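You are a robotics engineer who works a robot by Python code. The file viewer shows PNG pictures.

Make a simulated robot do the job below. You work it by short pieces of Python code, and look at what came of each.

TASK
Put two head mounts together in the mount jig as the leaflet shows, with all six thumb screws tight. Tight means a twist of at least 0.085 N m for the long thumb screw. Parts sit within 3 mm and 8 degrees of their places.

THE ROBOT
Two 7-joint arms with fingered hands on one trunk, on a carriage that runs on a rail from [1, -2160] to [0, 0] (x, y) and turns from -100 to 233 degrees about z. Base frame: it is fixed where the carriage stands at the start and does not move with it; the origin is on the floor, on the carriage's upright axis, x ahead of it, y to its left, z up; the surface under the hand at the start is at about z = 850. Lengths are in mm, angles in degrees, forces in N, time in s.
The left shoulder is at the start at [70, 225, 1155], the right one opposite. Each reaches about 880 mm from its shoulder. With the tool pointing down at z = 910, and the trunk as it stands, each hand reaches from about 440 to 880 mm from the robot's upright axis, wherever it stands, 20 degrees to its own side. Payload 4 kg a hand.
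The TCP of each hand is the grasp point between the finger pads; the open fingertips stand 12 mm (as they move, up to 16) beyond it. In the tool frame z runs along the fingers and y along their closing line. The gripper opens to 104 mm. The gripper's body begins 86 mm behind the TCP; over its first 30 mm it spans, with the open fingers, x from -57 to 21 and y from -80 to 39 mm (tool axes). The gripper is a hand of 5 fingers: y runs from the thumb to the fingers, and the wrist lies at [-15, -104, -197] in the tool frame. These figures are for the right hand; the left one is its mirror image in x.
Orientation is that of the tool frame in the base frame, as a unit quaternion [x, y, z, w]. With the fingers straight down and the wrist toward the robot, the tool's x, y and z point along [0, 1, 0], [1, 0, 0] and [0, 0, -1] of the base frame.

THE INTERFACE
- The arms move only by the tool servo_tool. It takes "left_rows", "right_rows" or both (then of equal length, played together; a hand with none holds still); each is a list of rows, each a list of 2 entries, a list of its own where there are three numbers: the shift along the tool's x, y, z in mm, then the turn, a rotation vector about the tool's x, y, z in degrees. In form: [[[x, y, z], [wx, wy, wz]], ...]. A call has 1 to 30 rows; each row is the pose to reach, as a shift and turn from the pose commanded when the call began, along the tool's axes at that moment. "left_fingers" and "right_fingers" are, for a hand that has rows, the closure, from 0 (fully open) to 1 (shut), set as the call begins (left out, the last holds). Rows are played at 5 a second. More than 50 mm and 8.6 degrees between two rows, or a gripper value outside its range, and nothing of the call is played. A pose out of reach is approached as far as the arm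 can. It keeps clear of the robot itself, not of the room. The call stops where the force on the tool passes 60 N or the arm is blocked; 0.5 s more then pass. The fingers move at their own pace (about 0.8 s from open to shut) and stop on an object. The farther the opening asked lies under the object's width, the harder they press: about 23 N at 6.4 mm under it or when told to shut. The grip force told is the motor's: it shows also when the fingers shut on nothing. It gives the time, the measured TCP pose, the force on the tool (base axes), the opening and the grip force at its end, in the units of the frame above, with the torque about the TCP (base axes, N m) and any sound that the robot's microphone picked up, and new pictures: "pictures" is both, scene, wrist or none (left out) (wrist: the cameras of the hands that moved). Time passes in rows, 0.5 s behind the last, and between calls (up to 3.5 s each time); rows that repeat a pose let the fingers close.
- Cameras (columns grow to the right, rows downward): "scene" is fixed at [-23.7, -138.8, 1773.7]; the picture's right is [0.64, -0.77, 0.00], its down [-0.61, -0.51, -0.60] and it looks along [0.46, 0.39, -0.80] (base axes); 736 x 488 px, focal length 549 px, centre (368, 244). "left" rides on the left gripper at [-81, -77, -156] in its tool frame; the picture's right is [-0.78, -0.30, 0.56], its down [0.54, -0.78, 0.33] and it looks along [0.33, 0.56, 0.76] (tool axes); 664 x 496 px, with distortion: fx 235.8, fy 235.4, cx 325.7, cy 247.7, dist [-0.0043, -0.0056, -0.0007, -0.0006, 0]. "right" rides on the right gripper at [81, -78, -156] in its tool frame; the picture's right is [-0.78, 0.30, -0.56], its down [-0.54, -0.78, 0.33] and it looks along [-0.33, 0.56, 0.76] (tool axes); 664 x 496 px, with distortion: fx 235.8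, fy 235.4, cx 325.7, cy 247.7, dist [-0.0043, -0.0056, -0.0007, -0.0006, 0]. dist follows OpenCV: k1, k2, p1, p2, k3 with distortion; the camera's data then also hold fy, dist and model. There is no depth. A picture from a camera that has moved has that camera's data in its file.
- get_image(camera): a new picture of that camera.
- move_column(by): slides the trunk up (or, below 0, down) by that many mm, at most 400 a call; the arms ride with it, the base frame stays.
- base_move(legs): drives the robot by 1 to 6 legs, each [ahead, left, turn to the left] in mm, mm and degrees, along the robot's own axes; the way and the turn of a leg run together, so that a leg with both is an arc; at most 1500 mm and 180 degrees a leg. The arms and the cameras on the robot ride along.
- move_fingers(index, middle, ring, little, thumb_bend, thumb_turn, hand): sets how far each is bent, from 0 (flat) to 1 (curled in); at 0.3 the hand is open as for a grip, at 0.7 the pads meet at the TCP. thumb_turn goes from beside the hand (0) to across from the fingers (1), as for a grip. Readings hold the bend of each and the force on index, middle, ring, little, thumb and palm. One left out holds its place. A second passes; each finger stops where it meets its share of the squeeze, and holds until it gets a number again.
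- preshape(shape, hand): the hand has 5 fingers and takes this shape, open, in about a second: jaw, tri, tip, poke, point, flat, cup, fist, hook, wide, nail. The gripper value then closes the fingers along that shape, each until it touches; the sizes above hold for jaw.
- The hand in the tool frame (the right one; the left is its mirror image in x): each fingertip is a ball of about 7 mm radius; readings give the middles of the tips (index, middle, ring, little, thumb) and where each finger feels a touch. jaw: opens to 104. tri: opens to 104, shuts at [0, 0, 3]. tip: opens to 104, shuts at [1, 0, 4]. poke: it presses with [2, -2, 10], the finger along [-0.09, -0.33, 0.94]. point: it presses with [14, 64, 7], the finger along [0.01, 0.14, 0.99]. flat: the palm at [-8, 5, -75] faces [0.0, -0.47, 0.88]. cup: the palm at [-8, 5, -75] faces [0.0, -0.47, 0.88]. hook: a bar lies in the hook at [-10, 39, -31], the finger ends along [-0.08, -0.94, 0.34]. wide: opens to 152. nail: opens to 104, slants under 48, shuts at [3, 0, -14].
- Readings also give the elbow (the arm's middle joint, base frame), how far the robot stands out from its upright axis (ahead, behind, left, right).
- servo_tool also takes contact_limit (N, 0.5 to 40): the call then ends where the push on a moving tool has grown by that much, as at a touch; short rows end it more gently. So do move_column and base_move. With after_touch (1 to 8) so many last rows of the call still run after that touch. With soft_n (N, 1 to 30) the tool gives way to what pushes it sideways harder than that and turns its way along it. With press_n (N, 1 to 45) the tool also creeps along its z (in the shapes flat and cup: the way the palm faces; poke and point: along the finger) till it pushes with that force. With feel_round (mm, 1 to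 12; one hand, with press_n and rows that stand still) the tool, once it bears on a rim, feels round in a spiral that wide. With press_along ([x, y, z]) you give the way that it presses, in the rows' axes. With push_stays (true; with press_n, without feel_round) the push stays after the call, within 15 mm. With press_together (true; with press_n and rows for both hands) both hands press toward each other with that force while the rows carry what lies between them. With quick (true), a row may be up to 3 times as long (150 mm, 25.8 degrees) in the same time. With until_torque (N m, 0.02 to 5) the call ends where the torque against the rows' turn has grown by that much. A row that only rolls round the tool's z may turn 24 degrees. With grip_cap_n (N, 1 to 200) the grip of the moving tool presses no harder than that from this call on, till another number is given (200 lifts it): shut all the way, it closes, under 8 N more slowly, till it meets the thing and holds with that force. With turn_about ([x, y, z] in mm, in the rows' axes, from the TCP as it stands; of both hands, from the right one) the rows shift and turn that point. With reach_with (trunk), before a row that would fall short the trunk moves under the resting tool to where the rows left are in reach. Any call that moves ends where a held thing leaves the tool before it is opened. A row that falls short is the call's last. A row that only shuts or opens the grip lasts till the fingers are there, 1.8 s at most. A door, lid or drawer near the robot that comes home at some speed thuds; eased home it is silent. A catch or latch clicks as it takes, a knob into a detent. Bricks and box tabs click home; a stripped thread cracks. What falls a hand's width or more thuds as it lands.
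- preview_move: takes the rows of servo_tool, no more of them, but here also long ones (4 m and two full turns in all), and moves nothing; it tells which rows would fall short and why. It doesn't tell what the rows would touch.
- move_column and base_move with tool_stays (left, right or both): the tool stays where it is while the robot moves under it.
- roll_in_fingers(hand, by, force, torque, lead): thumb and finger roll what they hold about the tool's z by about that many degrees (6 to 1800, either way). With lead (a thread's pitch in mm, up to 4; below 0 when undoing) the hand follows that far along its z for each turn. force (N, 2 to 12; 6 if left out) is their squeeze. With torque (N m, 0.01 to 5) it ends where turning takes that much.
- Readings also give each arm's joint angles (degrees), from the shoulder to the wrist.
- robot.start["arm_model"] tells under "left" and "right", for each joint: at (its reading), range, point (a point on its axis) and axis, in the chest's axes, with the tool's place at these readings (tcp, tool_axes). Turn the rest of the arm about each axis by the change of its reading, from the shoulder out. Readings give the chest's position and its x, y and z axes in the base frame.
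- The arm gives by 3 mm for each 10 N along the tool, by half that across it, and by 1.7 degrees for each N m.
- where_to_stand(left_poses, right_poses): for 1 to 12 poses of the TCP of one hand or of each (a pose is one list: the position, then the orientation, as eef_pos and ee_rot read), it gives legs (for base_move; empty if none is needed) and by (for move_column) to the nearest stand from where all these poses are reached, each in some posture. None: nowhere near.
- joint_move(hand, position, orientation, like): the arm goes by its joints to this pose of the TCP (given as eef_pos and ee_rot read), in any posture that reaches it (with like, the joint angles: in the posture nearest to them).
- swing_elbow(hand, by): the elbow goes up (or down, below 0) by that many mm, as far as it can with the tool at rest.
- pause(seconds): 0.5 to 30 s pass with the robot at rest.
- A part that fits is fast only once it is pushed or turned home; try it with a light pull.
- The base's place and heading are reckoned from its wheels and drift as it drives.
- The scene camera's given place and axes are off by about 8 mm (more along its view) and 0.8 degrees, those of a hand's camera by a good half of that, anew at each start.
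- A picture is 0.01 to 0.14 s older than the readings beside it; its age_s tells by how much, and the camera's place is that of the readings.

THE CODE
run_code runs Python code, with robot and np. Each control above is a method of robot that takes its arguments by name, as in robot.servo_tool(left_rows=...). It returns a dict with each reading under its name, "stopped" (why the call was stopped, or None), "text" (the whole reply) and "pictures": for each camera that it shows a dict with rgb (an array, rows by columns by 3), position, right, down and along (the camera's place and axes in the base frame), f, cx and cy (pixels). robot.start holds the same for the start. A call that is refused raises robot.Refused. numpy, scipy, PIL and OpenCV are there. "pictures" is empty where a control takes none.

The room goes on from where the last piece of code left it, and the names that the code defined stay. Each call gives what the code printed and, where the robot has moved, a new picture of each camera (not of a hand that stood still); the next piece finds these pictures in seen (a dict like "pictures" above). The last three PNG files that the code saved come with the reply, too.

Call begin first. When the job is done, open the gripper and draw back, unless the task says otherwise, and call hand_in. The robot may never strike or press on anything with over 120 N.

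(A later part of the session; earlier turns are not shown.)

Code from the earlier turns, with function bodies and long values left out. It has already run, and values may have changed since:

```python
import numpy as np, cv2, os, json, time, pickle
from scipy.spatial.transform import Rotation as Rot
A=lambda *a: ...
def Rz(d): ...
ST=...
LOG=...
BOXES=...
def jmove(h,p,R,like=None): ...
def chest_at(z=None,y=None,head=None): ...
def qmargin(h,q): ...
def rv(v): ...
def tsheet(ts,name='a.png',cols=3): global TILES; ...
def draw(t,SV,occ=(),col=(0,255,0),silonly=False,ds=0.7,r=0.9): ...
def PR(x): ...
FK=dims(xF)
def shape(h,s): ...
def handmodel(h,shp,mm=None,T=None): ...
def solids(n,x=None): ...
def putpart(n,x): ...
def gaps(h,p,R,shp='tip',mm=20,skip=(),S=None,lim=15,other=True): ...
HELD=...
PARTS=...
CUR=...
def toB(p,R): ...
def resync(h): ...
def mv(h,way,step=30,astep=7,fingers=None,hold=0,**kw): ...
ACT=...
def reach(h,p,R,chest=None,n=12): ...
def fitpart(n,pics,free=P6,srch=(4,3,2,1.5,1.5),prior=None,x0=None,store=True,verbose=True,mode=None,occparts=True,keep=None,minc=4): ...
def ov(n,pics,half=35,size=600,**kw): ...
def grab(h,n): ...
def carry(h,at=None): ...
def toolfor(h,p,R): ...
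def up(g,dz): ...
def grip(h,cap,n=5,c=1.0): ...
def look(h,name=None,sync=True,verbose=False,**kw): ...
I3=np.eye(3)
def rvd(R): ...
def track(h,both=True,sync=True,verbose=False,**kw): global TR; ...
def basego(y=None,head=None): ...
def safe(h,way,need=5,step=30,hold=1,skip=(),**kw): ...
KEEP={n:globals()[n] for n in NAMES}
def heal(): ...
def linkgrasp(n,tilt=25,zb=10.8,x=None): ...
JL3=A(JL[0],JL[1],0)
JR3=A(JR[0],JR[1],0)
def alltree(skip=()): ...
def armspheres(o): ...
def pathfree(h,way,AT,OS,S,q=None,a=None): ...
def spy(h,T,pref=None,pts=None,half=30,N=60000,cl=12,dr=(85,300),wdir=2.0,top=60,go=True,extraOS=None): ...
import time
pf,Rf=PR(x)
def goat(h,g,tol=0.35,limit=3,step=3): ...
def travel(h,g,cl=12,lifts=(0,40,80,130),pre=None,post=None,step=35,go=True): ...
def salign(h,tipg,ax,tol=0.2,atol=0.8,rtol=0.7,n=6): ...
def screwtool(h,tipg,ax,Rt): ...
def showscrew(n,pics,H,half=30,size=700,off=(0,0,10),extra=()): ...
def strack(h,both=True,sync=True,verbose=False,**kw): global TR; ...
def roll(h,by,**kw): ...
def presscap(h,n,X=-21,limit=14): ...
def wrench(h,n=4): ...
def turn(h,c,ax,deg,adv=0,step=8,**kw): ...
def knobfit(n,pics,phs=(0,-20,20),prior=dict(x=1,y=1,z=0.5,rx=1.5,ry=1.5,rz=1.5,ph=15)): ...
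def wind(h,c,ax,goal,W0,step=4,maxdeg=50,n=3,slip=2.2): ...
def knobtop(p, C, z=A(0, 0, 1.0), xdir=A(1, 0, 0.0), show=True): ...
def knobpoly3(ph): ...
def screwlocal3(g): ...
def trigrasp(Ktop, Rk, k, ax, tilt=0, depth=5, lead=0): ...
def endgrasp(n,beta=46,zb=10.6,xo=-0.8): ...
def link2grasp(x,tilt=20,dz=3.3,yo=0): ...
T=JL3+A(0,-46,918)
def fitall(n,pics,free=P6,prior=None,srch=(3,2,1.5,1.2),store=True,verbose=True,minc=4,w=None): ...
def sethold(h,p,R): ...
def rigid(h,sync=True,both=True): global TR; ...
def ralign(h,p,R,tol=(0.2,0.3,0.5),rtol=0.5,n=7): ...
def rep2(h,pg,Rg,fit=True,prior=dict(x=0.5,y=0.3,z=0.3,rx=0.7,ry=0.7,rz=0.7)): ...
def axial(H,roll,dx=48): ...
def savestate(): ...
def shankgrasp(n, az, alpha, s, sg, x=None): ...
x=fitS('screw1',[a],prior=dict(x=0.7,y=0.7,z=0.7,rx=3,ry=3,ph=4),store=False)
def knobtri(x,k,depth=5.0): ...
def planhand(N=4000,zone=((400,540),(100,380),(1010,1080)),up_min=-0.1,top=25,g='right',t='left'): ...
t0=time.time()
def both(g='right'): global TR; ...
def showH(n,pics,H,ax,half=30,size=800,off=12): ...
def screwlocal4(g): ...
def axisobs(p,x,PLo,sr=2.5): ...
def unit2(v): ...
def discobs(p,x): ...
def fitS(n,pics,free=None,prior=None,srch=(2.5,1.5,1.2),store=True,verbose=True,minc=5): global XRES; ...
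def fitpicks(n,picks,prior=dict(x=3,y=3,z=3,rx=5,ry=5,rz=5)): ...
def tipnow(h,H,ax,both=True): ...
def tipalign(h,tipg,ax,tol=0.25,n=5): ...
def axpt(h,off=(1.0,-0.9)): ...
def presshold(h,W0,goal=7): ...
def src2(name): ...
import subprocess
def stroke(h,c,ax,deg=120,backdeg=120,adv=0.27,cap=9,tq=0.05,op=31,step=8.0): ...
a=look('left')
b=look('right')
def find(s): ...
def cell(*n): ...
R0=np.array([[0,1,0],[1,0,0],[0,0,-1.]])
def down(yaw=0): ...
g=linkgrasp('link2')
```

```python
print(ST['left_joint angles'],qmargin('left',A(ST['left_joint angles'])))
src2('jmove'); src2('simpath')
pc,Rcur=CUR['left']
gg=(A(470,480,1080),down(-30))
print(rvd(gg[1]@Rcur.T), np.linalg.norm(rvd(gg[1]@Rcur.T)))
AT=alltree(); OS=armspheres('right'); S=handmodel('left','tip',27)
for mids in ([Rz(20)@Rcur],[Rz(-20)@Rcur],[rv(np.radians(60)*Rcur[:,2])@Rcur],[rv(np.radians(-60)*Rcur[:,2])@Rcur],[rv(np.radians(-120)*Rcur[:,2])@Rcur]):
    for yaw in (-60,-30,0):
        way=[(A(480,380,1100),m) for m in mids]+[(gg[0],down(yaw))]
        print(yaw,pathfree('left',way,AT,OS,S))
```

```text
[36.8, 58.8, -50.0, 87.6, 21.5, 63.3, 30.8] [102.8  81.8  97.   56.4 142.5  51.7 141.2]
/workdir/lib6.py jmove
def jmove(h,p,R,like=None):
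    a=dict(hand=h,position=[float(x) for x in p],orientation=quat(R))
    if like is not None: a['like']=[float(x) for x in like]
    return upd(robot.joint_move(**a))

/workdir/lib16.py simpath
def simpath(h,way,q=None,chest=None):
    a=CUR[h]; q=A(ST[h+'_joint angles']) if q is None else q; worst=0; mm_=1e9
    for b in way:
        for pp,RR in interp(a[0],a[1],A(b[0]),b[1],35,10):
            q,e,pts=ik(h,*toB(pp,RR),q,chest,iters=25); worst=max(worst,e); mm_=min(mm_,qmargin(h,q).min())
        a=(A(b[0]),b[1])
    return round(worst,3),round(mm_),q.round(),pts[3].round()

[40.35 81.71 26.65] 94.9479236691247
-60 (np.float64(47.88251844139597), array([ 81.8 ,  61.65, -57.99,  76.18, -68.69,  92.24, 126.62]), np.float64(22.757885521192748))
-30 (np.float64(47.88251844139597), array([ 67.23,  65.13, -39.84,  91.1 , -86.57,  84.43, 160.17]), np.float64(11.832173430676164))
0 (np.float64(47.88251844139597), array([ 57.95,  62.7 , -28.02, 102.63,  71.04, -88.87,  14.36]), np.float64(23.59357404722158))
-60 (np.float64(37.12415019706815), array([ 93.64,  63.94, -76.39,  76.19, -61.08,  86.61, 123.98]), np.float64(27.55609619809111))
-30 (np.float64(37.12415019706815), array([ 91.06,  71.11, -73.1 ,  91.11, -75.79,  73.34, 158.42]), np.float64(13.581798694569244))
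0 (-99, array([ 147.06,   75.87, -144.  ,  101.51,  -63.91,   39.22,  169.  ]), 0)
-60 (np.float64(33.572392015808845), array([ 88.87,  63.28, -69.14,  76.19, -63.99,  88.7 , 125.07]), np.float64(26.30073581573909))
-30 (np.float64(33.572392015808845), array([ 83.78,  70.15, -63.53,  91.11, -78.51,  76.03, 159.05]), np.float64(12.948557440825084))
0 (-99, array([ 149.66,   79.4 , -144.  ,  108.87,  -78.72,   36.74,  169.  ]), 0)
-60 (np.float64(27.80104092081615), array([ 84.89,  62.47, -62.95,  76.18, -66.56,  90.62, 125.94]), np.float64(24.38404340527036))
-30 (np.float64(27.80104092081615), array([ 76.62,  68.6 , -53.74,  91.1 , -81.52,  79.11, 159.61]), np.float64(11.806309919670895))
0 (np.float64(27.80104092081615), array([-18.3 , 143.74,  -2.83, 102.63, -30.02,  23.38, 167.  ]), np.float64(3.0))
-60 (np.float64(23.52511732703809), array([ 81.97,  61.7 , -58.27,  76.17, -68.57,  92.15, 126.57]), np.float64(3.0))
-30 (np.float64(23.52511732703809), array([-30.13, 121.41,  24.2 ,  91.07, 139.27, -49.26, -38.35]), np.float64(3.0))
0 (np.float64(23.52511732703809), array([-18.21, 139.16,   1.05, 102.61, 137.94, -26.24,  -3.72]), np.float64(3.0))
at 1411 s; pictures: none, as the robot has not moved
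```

```python
print(len(LOG),type(LOG[0]))
last=-100
for r in LOG:
    if isinstance(r,dict) and 'left_joint angles' in r and r.get('time',0)>last+22 and r['time']>380:
        last=r['time']; R_=Rot.from_quat(r['left_ee_rot']).as_matrix(); print(round(last),A(r['left_eef_pos']).round(),'z',R_[:,2].round(1),'y',R_[:,1].round(1),A(r['left_joint angles']).round(),r['robot x, y, heading'][2])
print([ (j['range']) for j in robot.start['arm_model']['left']['joints']] if 'joints' in robot.start['arm_model']['left'] else robot.start['arm_model']['left'])
```

```text
976 <class 'dict'>
381 [486. 483. 975.] z [-0.  -0.8 -0.6] y [ 1. -0.  0.] [ 129.   92. -139.   80.  154.  -58.  -19.] 0.2
403 [ 641.  160. 1040.] z [-0.  0. -1.] y [ 0.9 -0.5 -0. ] [ 127.   74. -120.  107.   86.  -59.   24.] -20.1
426 [605. 472. 874.] z [ 0.5 -0.2 -0.8] y [-0.3 -0.9  0. ] [  54.   55.  -39.   48.  111.  -90. -138.] 0.0
449 [486. 259. 926.] z [ 0.  -0.8 -0.6] y [1. 0. 0.] [ 29.  84. -50. 114. 130. -19.   7.] 0.0
472 [ 489.  379. 1058.] z [ 0. -0. -1.] y [ 0.8 -0.6  0. ] [ 56.  79. -35. 105. 100. -77. -16.] 0.0
494 [561. 359. 970.] z [-0.8  0.1 -0.6] y [ 0.5  0.7 -0.5] [  96.   30. -108.   56.   81. -116.   52.] 0.0
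517 [561. 359. 970.] z [-0.8  0.1 -0.6] y [ 0.4  0.7 -0.5] [  96.   30. -108.   56.   81. -116.   52.] 0.0
541 [342. 268. 985.] z [-0.3 -0.9  0.1] y [-0.4  0.1 -0.9] [  96.   80. -112.  104.  145.  -91.   98.] 0.0
564 [473. -32. 908.] z [-0.4  0.1 -0.9] y [ 0.7  0.6 -0.2] [ 104.   23. -115.  103.   94.  -97.  127.] -19.8
587 [485. 450. 958.] z [ 0.3 -0.1 -0.9] y [ 0.1 -1.   0.1] [ 100.   66. -108.   81.  142.  -66. -104.] 12.4
610 [ 470.  540. 1070.] z [ 0.  0. -1.] y [ 0.7 -0.7  0. ] [ 121.   66. -116.   72.  131.  -74.  -56.] 12.4
633 [588. 517. 903.] z [ 0.4 -0.2 -0.9] y [ 0.7 -0.6  0.4] [ 76.  20. -76.  22. 140. -63. -91.] 29.7
656 [570. 512. 893.] z [-0. -0. -1.] y [ 0.3  1.  -0. ] [ 103.   40. -125.   78.   68.  -73.  105.] 12.3
678 [485. 456. 956.] z [ 0.  0. -1.] y [1. 0. 0.] [ 116.   70. -122.  106.   77.  -46.   31.] 12.3
701 [550. 698. 876.] z [-0. -0. -1.] y [ 0.4  0.9 -0. ] [  94.   49. -119.   53.   72.  -52.   69.] 12.3
724 [486. 258. 973.] z [ 0.   0.1 -1. ] y [1. 0. 0.] [ 115.   45. -117.  123.   59.  -63.   77.] 12.3
748 [484. 403. 928.] z [ 0.   0.5 -0.9] y [ 1. -0.  0.] [ 109.   55. -122.  118.   45.  -69.   56.] 12.3
770 [522. 589. 956.] z [-0.4  0.6 -0.7] y [ 0.9 -0.  -0.5] [ 108.   49. -120.   75.   77.  -69.   -3.] 12.3
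793 [432. 119. 955.] z [-0.1  0.2 -1. ] y [ 0.4 -0.9 -0.2] [ 103.   33. -104.  111.  101.  -54.    0.] 12.3
855 [485. 439. 964.] z [ 0.  0. -1.] y [1. 0. 0.] [ 109.   70. -113.  108.   76.  -51.   33.] 12.3
877 [ 487.  439. 1000.] z [ 0. -0. -1.] y [ 1. -0.  0.] [ 112.   70. -110.  107.   80.  -55.   30.] 12.3
899 [484. 438. 963.] z [-0.  0. -1.] y [ 1.   0.3 -0. ] [ 111.   67. -115.  111.   65.  -59.   56.] 12.3
922 [484. 439. 964.] z [ 0.  0. -1.] y [ 1.  -0.2  0. ] [ 109.   70. -113.  104.   89.  -47.   10.] 12.3
944 [483. 438. 963.] z [-0. -0. -1.] y [ 0.9  0.4 -0. ] [ 111.   65. -115.  112.   61.  -65.   69.] 12.3
967 [484. 439. 962.] z [-0.  0. -1.] y [ 1.   0.2 -0. ] [ 112.   68. -116.  111.   66.  -56.   54.] 12.3
989 [486. 434. 960.] z [-0.1  0.1 -1. ] y [ 0.6 -0.8 -0.1] [ 101.   61. -103.   87.  115.  -64.  -43.] 12.3
1012 [480. 405. 927.] z [-0.   0.4 -0.9] y [1. 0. 0.] [ 109.   56. -122.  119.   45.  -68.   57.] 12.3
1034 [578. 609. 874.] z [ 0.5  0.5 -0.7] y [ 0.7 -0.7  0. ] [  92.   64. -117.   76.  108.   -9.  -72.] 12.3
1057 [482. 338. 922.] z [-0.1  0.1 -1. ] y [ 0.7  0.7 -0. ] [ 111.   36. -125.  111.   65.  -84.  107.] 12.3
1080 [484. 393. 936.] z [ 0.   0.4 -0.9] y [ 1. -0. -0.] [ 110.   57. -122.  118.   49.  -62.   53.] 12.3
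1103 [ 382.  471. 1060.] z [-0. -0. -1.] y [ 0.9 -0.4  0. ] [ 84.  86. -67. 110. 104. -70. -13.] 12.3
1125 [ 222.  562. 1060.] z [-0. -0. -1.] y [ 1.  -0.1  0. ] [ 84.  86. -67. 110. 104. -70. -13.] 30.0
1149 [407. 409. 914.] z [ 1. -0.  0.] y [-0.   0.6  0.8] [  2.  30. -35. 102.  67.  45.  -2.] 30.0
1174 [434. 409. 914.] z [ 1. -0.  0.] y [0.  0.6 0.8] [  6.  27. -36.  98.  67.  43.  -2.] 30.0
1197 [434. 409. 914.] z [ 1. -0.  0.] y [-0.   0.6  0.8] [  6.  26. -35.  98.  67.  43.  -2.] 30.0
1221 [437. 409. 913.] z [ 1. -0.  0.] y [0.  0.6 0.8] [  6.  27. -36.  98.  67.  43.  -3.] 30.0
1243 [436. 409. 912.] z [ 1. -0.  0.] y [-0.   0.6  0.8] [  6.  26. -35.  97.  66.  43.  -2.] 30.0
1266 [437. 408. 911.] z [ 1. -0. -0.] y [-0.  -1.   0.2] [ 35.  54. -59.  93.  -2.  37. -23.] 30.0
1291 [437. 408. 911.] z [ 1. -0. -0.] y [-0.  -1.   0.2] [ 35.  54. -58.  93.  -3.  37. -22.] 30.0
1314 [438. 408. 913.] z [ 1. -0.  0.] y [-0.   0.6  0.8] [  6.  25. -35.  96.  65.  43.  -1.] 30.0
1337 [438. 409. 912.] z [ 1. -0.  0.] y [-0.   0.1  1. ] [ 14.  34. -43.  88.  43.  50.  -4.] 30.0
1359 [438. 409. 910.] z [ 1. -0.  0.] y [-0.  -0.1  1. ] [ 17.  37. -45.  86.  36.  51.  -6.] 30.0
1382 [439. 408. 911.] z [ 1. -0. -0.] y [-0.  -0.4  0.9] [ 21.  41. -48.  85.  26.  51. -10.] 30.0
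1405 [ 363.  428. 1062.] z [ 1. -0. -0.] y [-0.  -0.4  0.9] [ 11.  61. -32. 115.  45.  38. -12.] 30.0
{'at': [17.84, 97.6, 18.38, 108.84, 96.51, -86.81, 21.1], 'range': [[-66.0, 170.0], [-23.0, 147.0], [-147.0, 147.0], [2.0, 144.0], [-164.0, 164.0], [-115.0, 115.0], [-172.0, 172.0]], 'point': [[70.0, 155.0, 0.0], [70.0, 225.0, 0.0], [65.8, 326.1, 12.8], [72.3, 561.2, 54.6], [156.4, 542.9, 113.6], [325.6, 464.6, 225.9], [358.7, 464.6, 182.0]], 'axis': [[0.0, -1.0, 0.0], [0.9519, 0.0, 0.3064], [0.0405, -0.9912, -0.1259], [0.5884, 0.1255, -0.7988], [-0.7774, 0.3595, -0.5161], [-0.2876, -0.9329, -0.2166], [-0.6018, 0.0001, 0.7987]], 'slides': [False, False, False, False, False, False, False], 'tcp': [430.0, 449.6, 28.7], 'tool_axes': [[0.0002, 1.0, 0.0], [1.0, -0.0002, -0.0001], [-0.0001, 0.0, -1.0]]}
at 1411 s; pictures: none, as the robot has not moved
```

```python
safe('left',[(A(400,400,1110),Rz(18)@Rcur)],need=20)
jmove('left',*toB(A(382,471,1110),down(-25)),like=[84,86,-67,110,104,-70,-13]); resync('left'); print(ST['left_joint angles'],ST['stopped'],CUR['left'])
travel('left',up(g,60),lifts=(0,30,60))
a=look('left')
mv('left',up(g,25),hold=1); b=look('left')
fitpart('link2',[a,b],free=['x','y','rz'],srch=(5,3,2,1.5))
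print(ST['left_joint angles'],ST['left_elbow'])
tsheet(ov('link2',[a,b],30,600),'a.png',2)
```

```text
path {} ik 0.000 qmargin 31 forearm 48 [ 11.  92. -41. 113.  55.  68.   1.]
[74.9, 83.6, -49.8, 107.4, 104.0, -78.3, -11.4] None (array([ 382.51,  471.1 , 1110.28]), array([[ 0.42,  0.91, -0.  ],
       [ 0.91, -0.42, -0.  ],
       [-0.  , -0.  , -1.  ]]))
 travel left lift 0 clear 50 qm 32
link2 p [421.65 595.14 857.6 ] d [0.1  0.04 0.  ] rot [ 0.    0.   -0.55] sd [0.05 0.09 0.22] n 258 med 0.21
[51.7, 81.6, -65.2, 107.0, 43.2, -51.7, 22.9] [9.4, 575.8, 1138.5]
at 1420 s; pictures: scene, left, a.png
```

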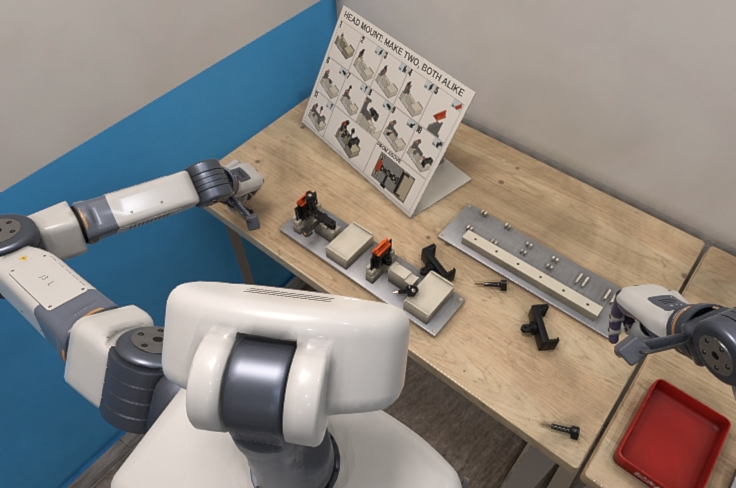

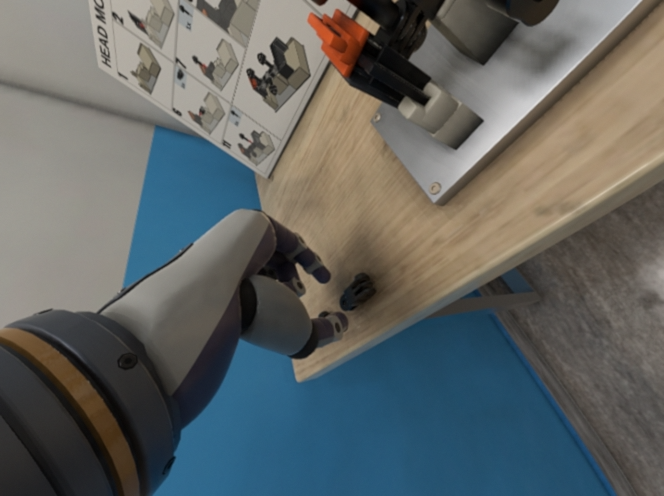

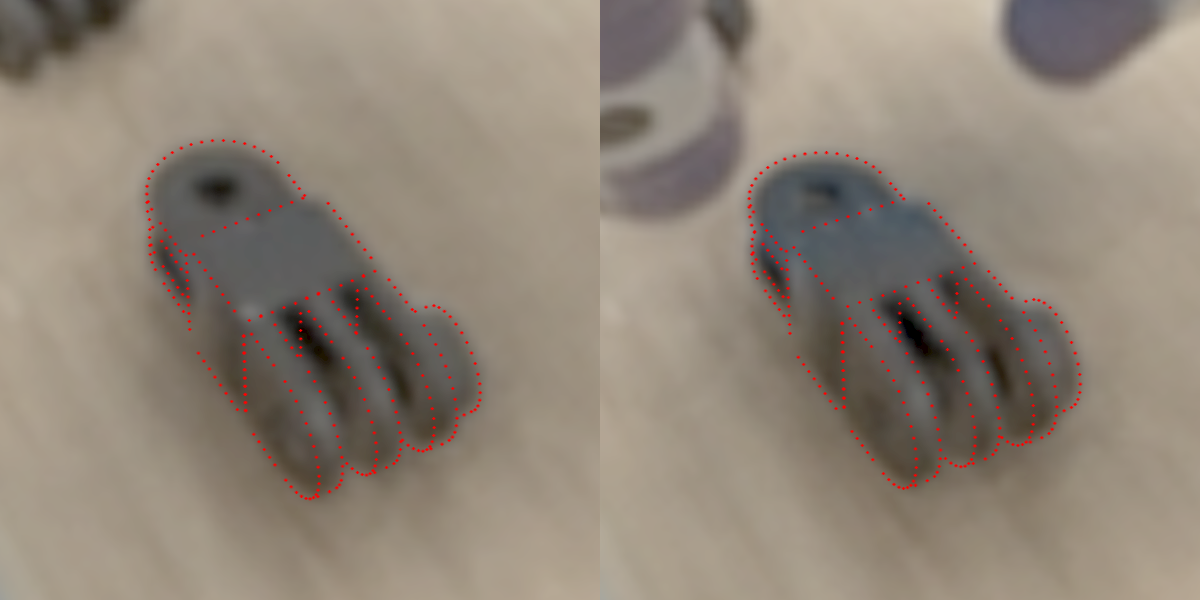

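```python
g=linkgrasp('link2'); print(gaps('left',*g,mm=26,lim=30))
for Y in (-48,-31.3):
    gf=linkgrasp('link2',x=(JR3+A(0,Y,911.8),I3)); print(gaps('left',*gf,mm=11,other=False,lim=30),reach('left',*gf))
mv('left',up(g,10),hold=1); c=look('left')
d=goat('left',g)
grip('left',10,n=6)
e=look('left'); fitpart('link2',[e],free=['x','y','rz'],srch=(3,2,1.5),prior=dict(x=1,y=0.5,rz=2)); grab('left','link2')
mv('left',up(CUR['left'],20),step=8,hold=1)
p,R=track('left',both=False,prior=dict(x=0.7,y=0.7,z=0.7,rx=4,ry=3,rz=3)); print(p,rvd(R),HELD['left'][1],ST['left_opening'],ST['left_grip_force'],ST['left_finger forces'])
tsheet(ov('link2',TR,30,620),'a.png',1)
```

```text
{'room': (3.5, [0, -21, 3]), 'link2': (5.5, [0, 20, 4])}
{'static': (2.2, [0, -13, 3]), 'fork1': (16.8, [0, -13, 3]), 'screw2': (23.0, [0, -18, -6])} (14, array([  76.,   30.,  -88.,  117.,   34., -101.,   62.]), array([ 282.,  442., 1103.]))
{'static': (2.0, [0, 12, 4]), 'pad1': (26.0, [0, -13, 3]), 'fork1': (3.2, [0, 12, 4]), 'baseB': (14.3, [0, -13, 3]), 'cap2': (19.6, [25, 21, -38])} (18, array([ 82.,  32., -94., 118.,  37., -97.,  65.]), array([ 277.,  456., 1130.]))
  at goal err (tool axes) [-0.4  -0.21  0.31] rot [-0.16  0.02  0.03] F [ 0.2  0.5 -0.3]
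grip left open 11.4 force 10.0 [9.3, 0.1, 0.0, 0.0, 9.3, 0.0] tips [-2.9, 11.8, 4.3] [0.2, -12.3, 2.6] F [ 0.4  0.6 -0.4]
link2 p [421.06 594.94 857.6 ] d [-0.59 -0.2   0.  ] rot [ 0.    0.   -0.31] sd [0.12 0.14 0.53] n 68 med 0.17
[421.31 594.98 877.46] [-2.06  1.05 -0.32] [-1.73 -0.13  6.21] 11.4 10.1 [9.3, 0.1, 0.1, 0.1, 9.2, 0.0]
at 1426 s; pictures: scene, left, a.png
```

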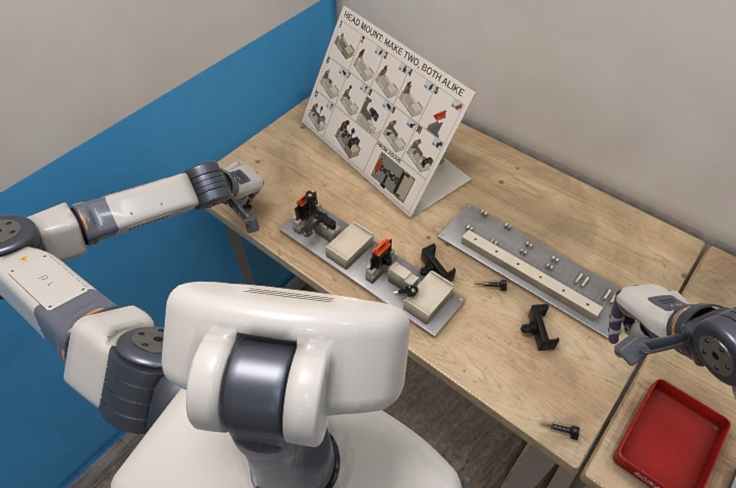

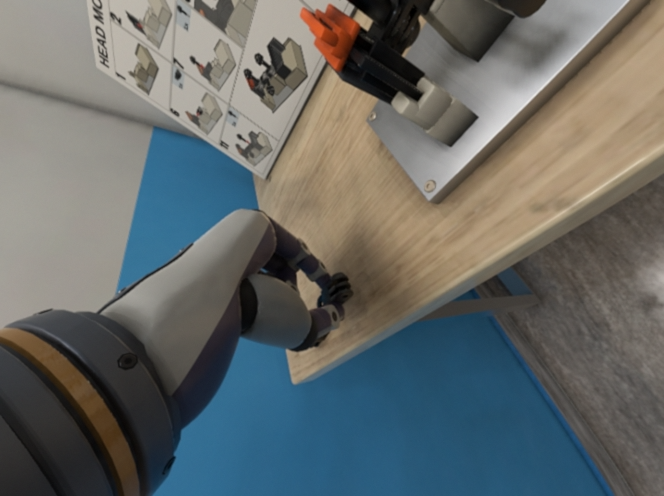

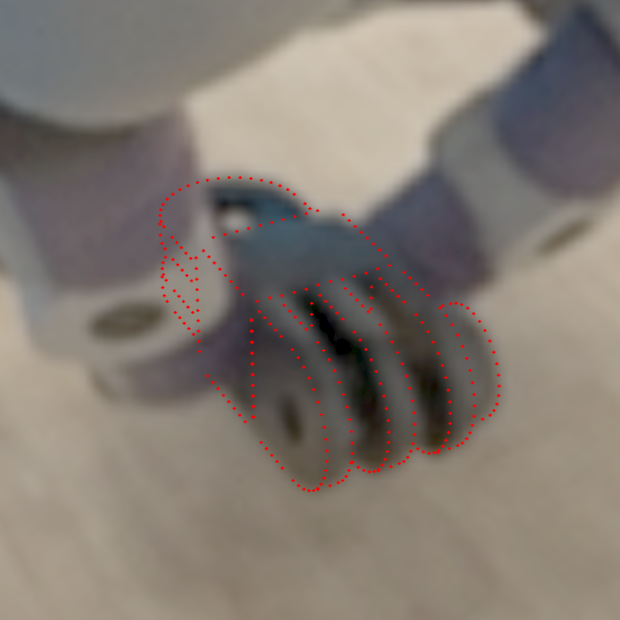

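```python
pg=JR3+A(0,-49,911.6+8); gt=toolfor('left',pg,I3)
for head in (12,0,-10,-20): print(head,reach('left',*gt,chest_at(1155,0,head),6),reach('left',JR3+A(0,-17,964),down(0),chest_at(1155,0,head),6),reach('left',JR3+A(0,-17,964),down(-60),chest_at(1155,0,head),6))
safe('left',[up(CUR['left'],60),up(CUR['left'],170),(A(440,470,1070),gt[1])],need=3,step=25)
safe('right',[(A(480,-120,1100),down(55))],need=10)
```

```text
12 (7, array([  22.,  -16.,  -24.,  118.,  -37., -105.,  -15.]), array([177., 166., 860.])) (10, array([  45.,   28.,  -33.,  121.,   35., -105.,   36.]), array([213., 429., 951.])) (39, array([ 63.,  45., -53., 104.,  89., -76., -21.]), array([ 197.,  508., 1053.]))
0 (11, array([ 122.,   29., -136.,  128.,   57.,  -79.,   95.]), array([ 336.,  376., 1304.])) (13, array([-45., 123.,  39., 131.,  61., -54.,  81.]), array([ 220.,  503., 1283.])) (30, array([ 47.,  62., -36., 114.,  90., -76., -18.]), array([ 207.,  519., 1050.]))
-10 (8, array([  90.,   57., -101.,  136., -137.,  106., -101.]), array([ 355.,  443., 1151.])) (6, array([-48.,  98.,  47., 138.,  58., -70.,  71.]), array([ 219.,  530., 1186.])) (23, array([ 39.,  87., -36., 121., 102., -58., -21.]), array([ 197.,  538., 1142.]))
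-20 None None (18, array([ 136.,  110., -124.,  126.,   97.,  -72.,  -21.]), array([ 194.,  514., 1073.]))
 path {} ik 0.000 qmargin 22 forearm 159 [ 72.  69. -54. 122.  52. -91.  24.]
 path {} ik 0.000 qmargin 16 forearm 222 [ 84.  70. -58. 125.  95. -76.  14.]
at 1430 s; pictures: scene, right, left
```

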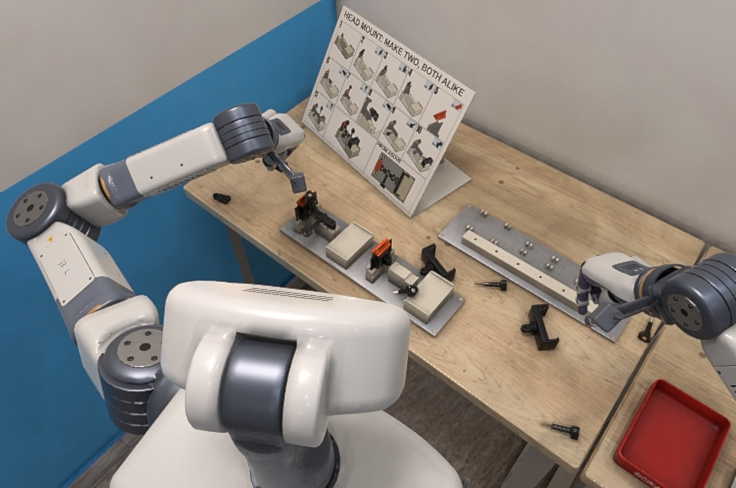

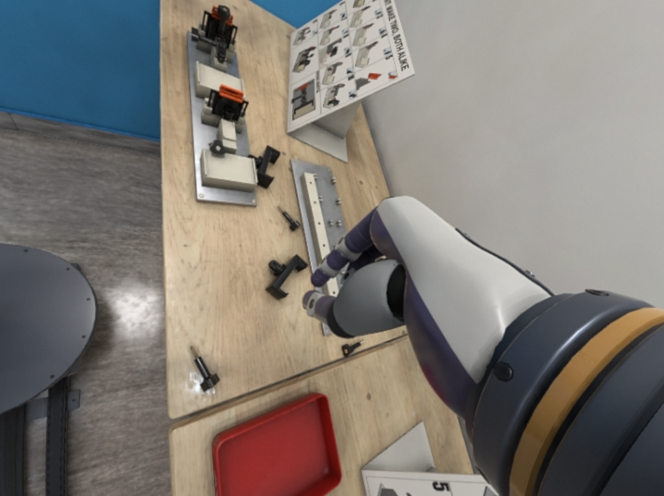

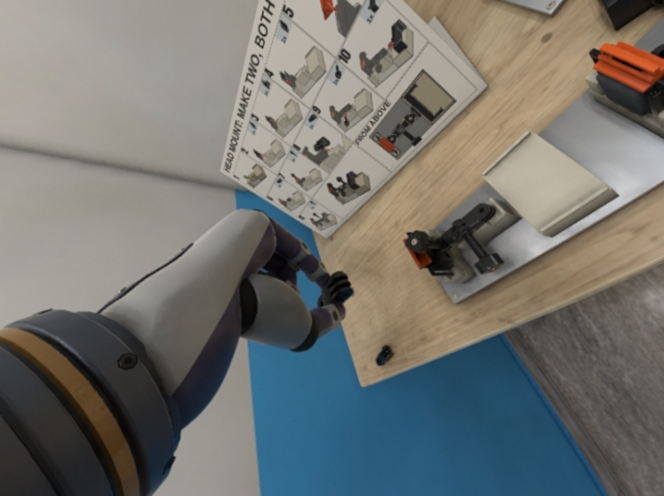

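```python
safe('right',[(A(450,-20,1100),down(65))],need=10)
basego(y=-200)
carry('left')
gt=toolfor('left',pg,I3)
print(CUR['left'][0],CUR['right'][0])
safe('left',[up(gt,110),up(gt,70),gt],need=3,step=25)
print(ST['left_joint angles'])
a=look('left')
x=fitpart('fork1',[a],free=['x','y','z','rx','rz'],srch=(3,2,1.5,1.5),prior=dict(x=1,y=1,z=0.5,rx=3,rz=2),store=False)
pf,Rf=PR(x); print('hole',pf+Rf@A(0,-FK['c'],FK['zc'])-JR3,rvd(Rf))
T=JR3+A(0,-26,911.5)
shape('right','fist')
t0=time.time(); a=spy('right',T,[(-1,-0.1,0.12)],pts=[T,T+A(0,6,0)]); print(time.time()-t0)
p,R=track('left',verbose=True,prior=dict(x=1,y=1,z=1,rx=4,ry=3,rz=3))
x=fitpart('fork1',TR[1:],free=['y','z','rx'],srch=(2,1.5,1.5),prior=dict(y=0.5,z=0.5,rx=2),store=False)
pf,Rf=PR(x); print('hole',pf+Rf@A(0,-FK['c'],FK['zc'])-JR3,rvd(Rf))
tsheet([draw(t,solids('fork1',x),col=(0,255,0),ds=1.5) for t in ov('link2',TR,40,800,T=T+A(0,-10,0))],'a.png',2)
```

```text
path {} ik 0.000 qmargin 18 forearm 188 [ 86.  53. -61. 126.  90. -78.  21.]
base [0.1, -198.1, 11.8] None
left nloc (97, 813) off [-0.81 -0.68  0.22] [-0.07  0.03  0.  ]
right nloc (78, 0) off [ 0.24 -1.69  0.84] [-0.06  0.07 -0.05]
WOFF [-0.26 -1.46  0.  ] yaw 0.03 [0.1, -198.1, 11.8]
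[ 440.53  270.08 1069.41] [ 449.91 -218.69 1100.07]
 path {'static': (6.6, [-10, -7, 9], [485, 205, 925]), 'fork1': (1.7, [16, 0, 17], [485, 205, 925])} ik 0.000 qmargin 19 forearm 159 [ 60.  57. -66. 118.  30. -85.  38.]
Traceback (most recent call last):
  File "code216", line 6, in <module>
    safe('left',[up(gt,110),up(gt,70),gt],need=3,step=25)
    ~~~~^^^^^^^^^^^^^^^^^^^^^^^^^^^^^^^^^^^^^^^^^^^^^^^^^
RuntimeError: path not clear
at 1434 s; pictures: scene, right, left
```

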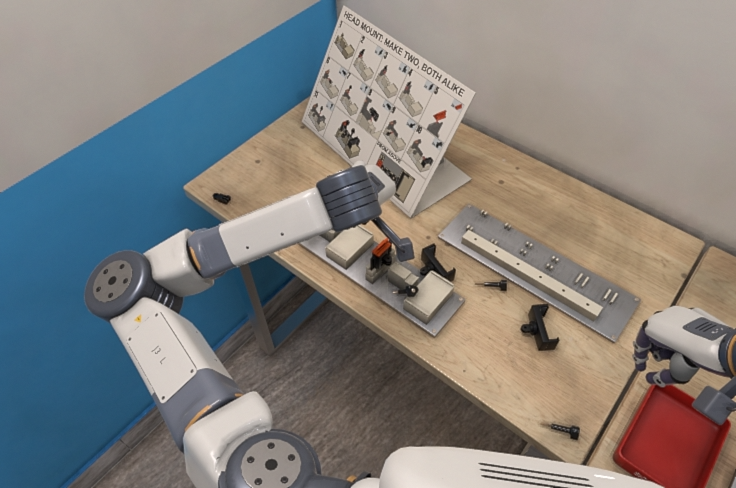

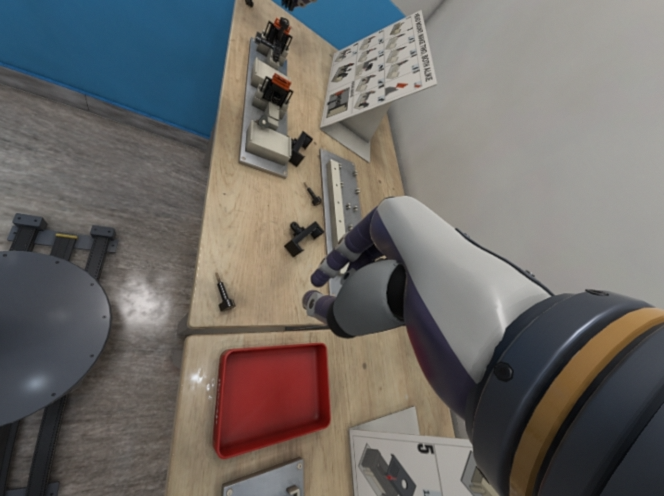

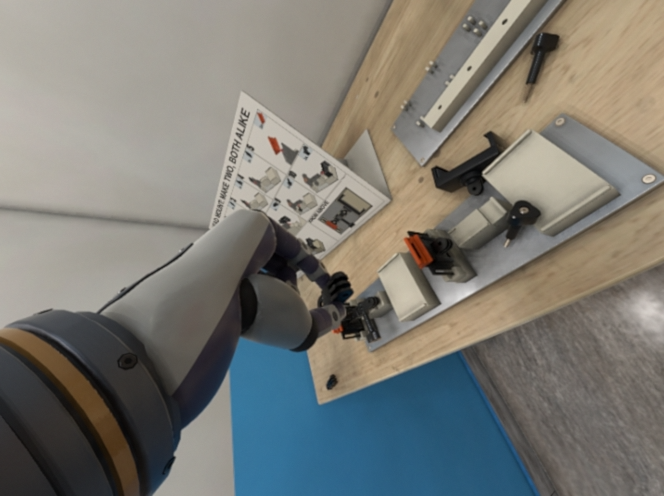

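```python
pf,Rf=PR(PARTS['fork1']); print('hole R',pf+Rf@A(0,-FK['c'],FK['zc'])-JR3,rvd(Rf)); pf,Rf=PR(PARTS['fork2']); print('hole L',pf+Rf@A(0,-FK['c'],FK['zc'])-JL3,rvd(Rf))
pg=JR3+A(0,-52,911.6+8); gt=toolfor('left',pg,I3)
safe('left',[up(gt,110),up(gt,70),up(gt,25)],need=3,step=25)
a0=look('left')
safe('left',[gt],need=3,step=10)
print(ST['left_joint angles'])
a1=look('left')
x=fitpart('fork1',[a0,a1],free=['x','y','z','rx','rz'],srch=(3,2,1.5,1.5),prior=dict(x=1,y=1,z=0.5,rx=3,rz=2),store=False)
pf,Rf=PR(x); print('hole',pf+Rf@A(0,-FK['c'],FK['zc'])-JR3,rvd(Rf))
T=JR3+A(0,-26,911.5)
shape('right','fist')
t0=time.time(); a=spy('right',T,[(-1,-0.1,0.12)],pts=[T,T+A(0,6,0)]); print(time.time()-t0)
p,R=track('left',verbose=True,prior=dict(x=1,y=1,z=1,rx=4,ry=3,rz=3))
x=fitpart('fork1',TR[1:],free=['y','z','rx'],srch=(2,1.5,1.5),prior=dict(y=0.5,z=0.5,rx=2),store=False)
pf,Rf=PR(x); print('hole',pf+Rf@A(0,-FK['c'],FK['zc'])-JR3,rvd(Rf))
tsheet([draw(t,solids('fork1',x),col=(0,255,0),ds=1.5) for t in ov('link2',TR,40,800,T=T+A(0,-10,0))],'a.png',2)
```

```text
hole R [  0.16 -18.46 911.14] [ 2.65 -0.2  -0.17]
hole L [  0.46 -17.25 911.2 ] [0.96 0.01 0.28]
 path {} ik 0.000 qmargin 19 forearm 182 [ 62.  56. -65. 119.  33. -88.  37.]
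 path {'fork1': (4.6, [16, 0, 17], [485, 202, 925]), 'static': (6.6, [-10, -7, 9], [485, 202, 925])} ik 0.001 qmargin 26 forearm 159 [ 60.  56. -66. 118.  30. -85.  38.]
[59.3, 56.3, -65.8, 118.3, 30.1, -85.3, 37.6]
fork1 p [484.68 252.7  896.62] d [-0.59  0.47  0.06] rot [-0.97  0.   -0.64] sd [0.68 0.85 0.48 2.22 1.83] n 2 med 0.23
hole [ -0.59 -17.73 911.46] [ 1.68 -0.22 -0.8 ]
 spy right dir [-0.96 -0.25  0.09] dist 284 res 1.43 clear 21 q [ 49. -15. -96.  75.  10. -50.  90.]
  err 0.7 nloc (34, 647) [0.21 0.13 0.11]
28.305206060409546
link2 p [484.47 201.84 920.56] d [-0.52 -1.7   0.39] rot [0.13 0.9  3.17] sd [0.21 0.08 0.05 0.17 0.46 0.67] n 160 med 0.27
fork1 p [485.27 252.9  896.42] d [ 0.    0.67 -0.13] rot [-2.35  0.    0.  ] sd [0.19 0.18 0.58] n 66 med 0.20
hole [  0.16 -17.17 911.63] [ 0.3  -0.21 -0.16]
at 1444 s; pictures: scene, right, left, a.png
```

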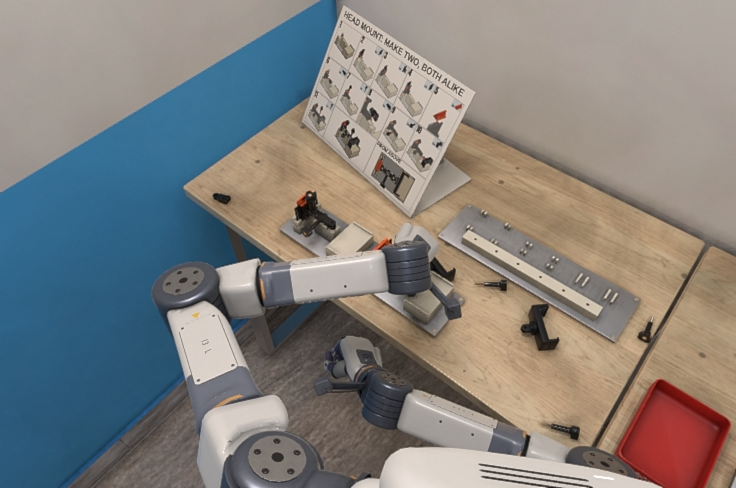

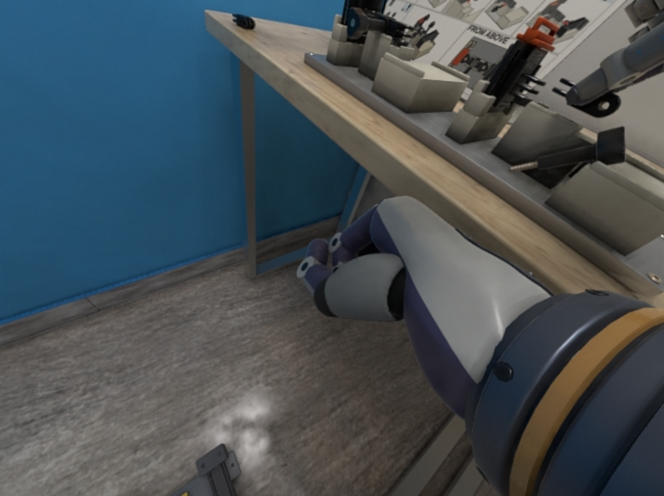

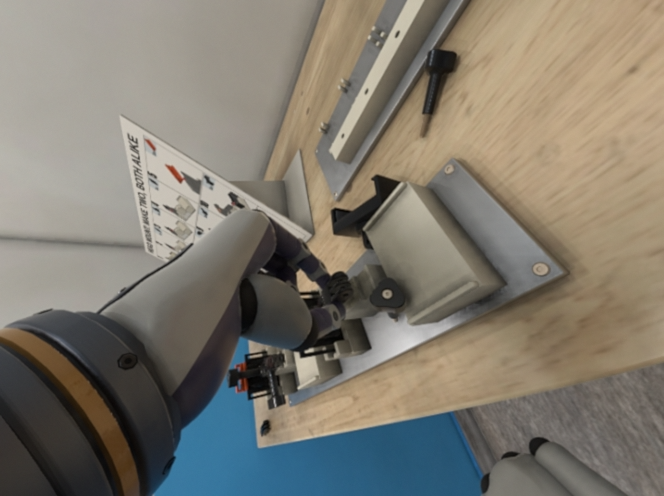

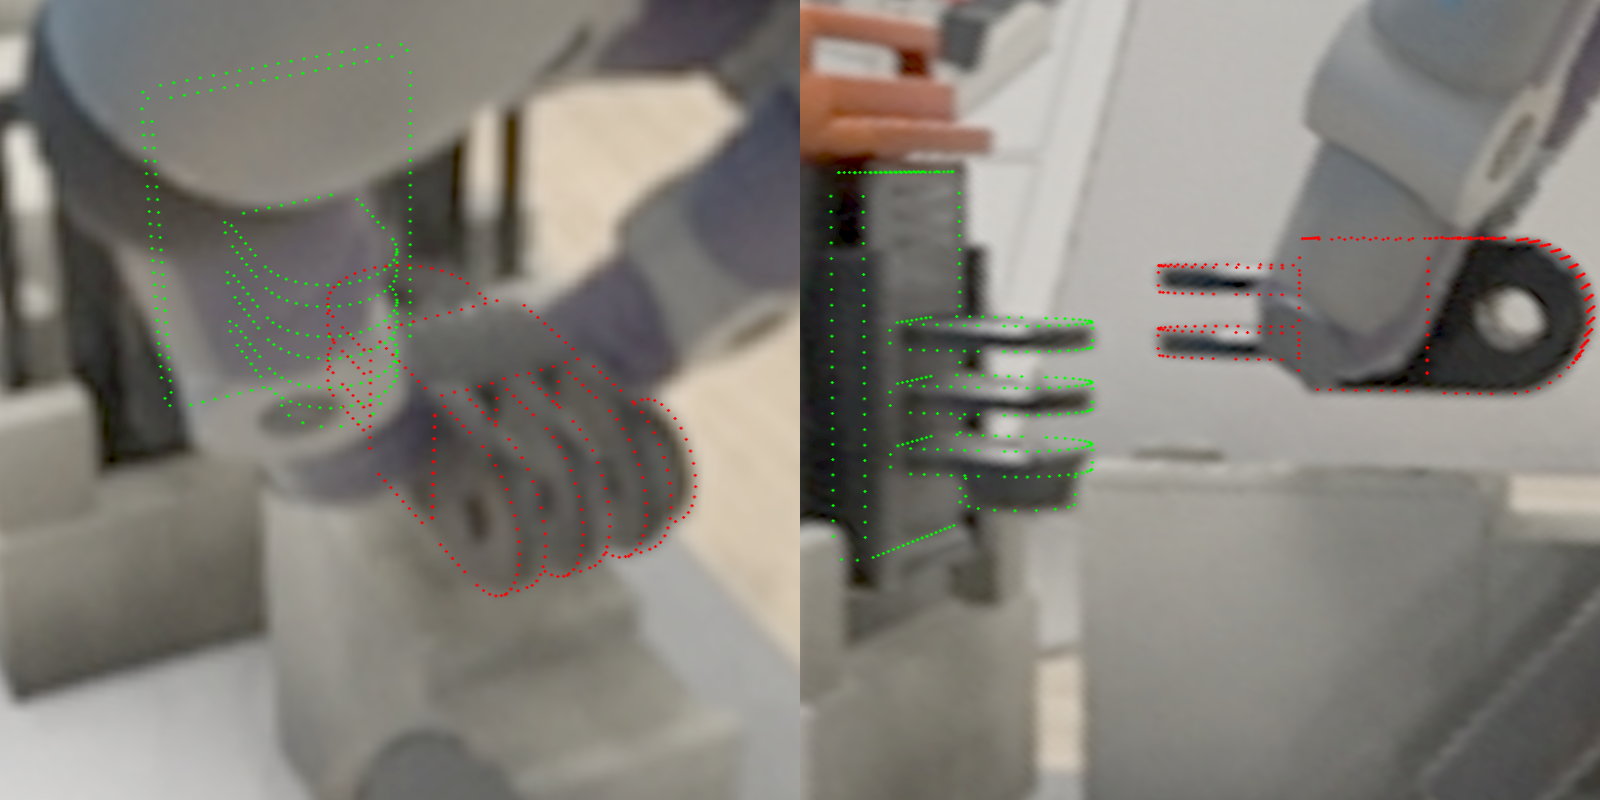

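```python
putpart('fork1',x)
print(TR[0]['nloc'],TR[0]['lsd'],TR[0]['vp']-TR[0]['fp'],TR[1]['nloc'],TR[1]['vp']-TR[1]['fp'])
for i in range(2):
    x=fitall('link2',TR,prior=dict(x=1,y=1,z=1,rx=2,ry=2,rz=3)); p,R=PR(PARTS['link2']); print(p-JR3,rvd(R))
tsheet(ov('link2',TR,26,800),'a.png',2)
```

```text
(33, 846) [0.04 0.07 0.1 ] [0.93 1.95 0.21] (35, 638) [ 0.51  1.47 -0.33]
link2 p [484.7  201.71 920.58] d [ 0.24 -0.13  0.02] rot [-0.43  0.76  2.46] sd [0.12 0.04 0.04 0.13 0.33 0.36] n 268 med 0.19
[ -0.31 -53.6  920.58] [-0.26  1.59  5.52]
link2 p [484.8  201.7  920.56] d [ 0.1  -0.01 -0.02] rot [ 0.05 -0.    0.15] sd [0.12 0.05 0.03 0.13 0.32 0.38] n 259 med 0.19
[ -0.21 -53.61 920.56] [-0.22  1.58  5.67]
at 1444 s; pictures: a.png
```

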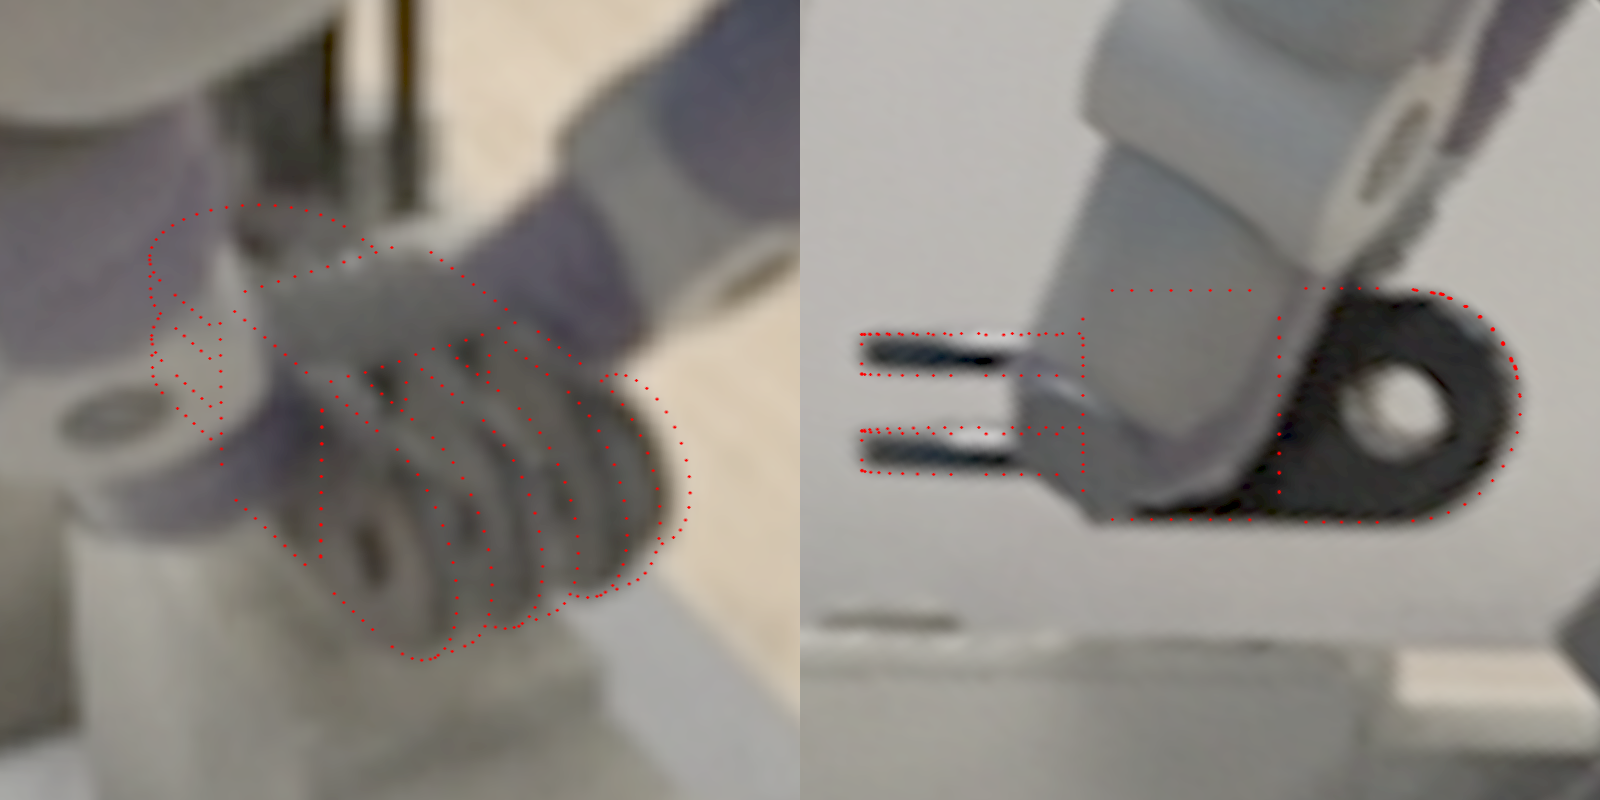

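```python
pt,Rt=ACT['left']; Qh=gt[1].T
pr=pt+Rt@A(-1.73,-0.13,6.21); sethold('left',pr,Rt@Qh); print(pr-JR3,rvd(Rt@Qh))
t1=ov('link2',TR,26,700)
x=fitall('link2',TR,prior=dict(x=0.5,y=0.5,z=0.5,rx=1.5,ry=1,rz=0.5),srch=(1.5,1.2),store=True); p,R=PR(x); print(p-JR3,rvd(R))
tsheet(t1+ov('link2',TR,26,700),'a.png',2)
```

```text
[ -0.03 -51.77 920.17] [ 0.04 -0.08 -0.11]
link2 p [485.02 202.07 920.39] d [ 0.04 -1.47  0.22] rot [0.23 0.84 0.55] sd [0.12 0.06 0.04 0.13 0.32 0.33] n 293 med 0.28
[  0.01 -53.24 920.39] [0.26 0.76 0.44]
at 1444 s; pictures: a.png
```

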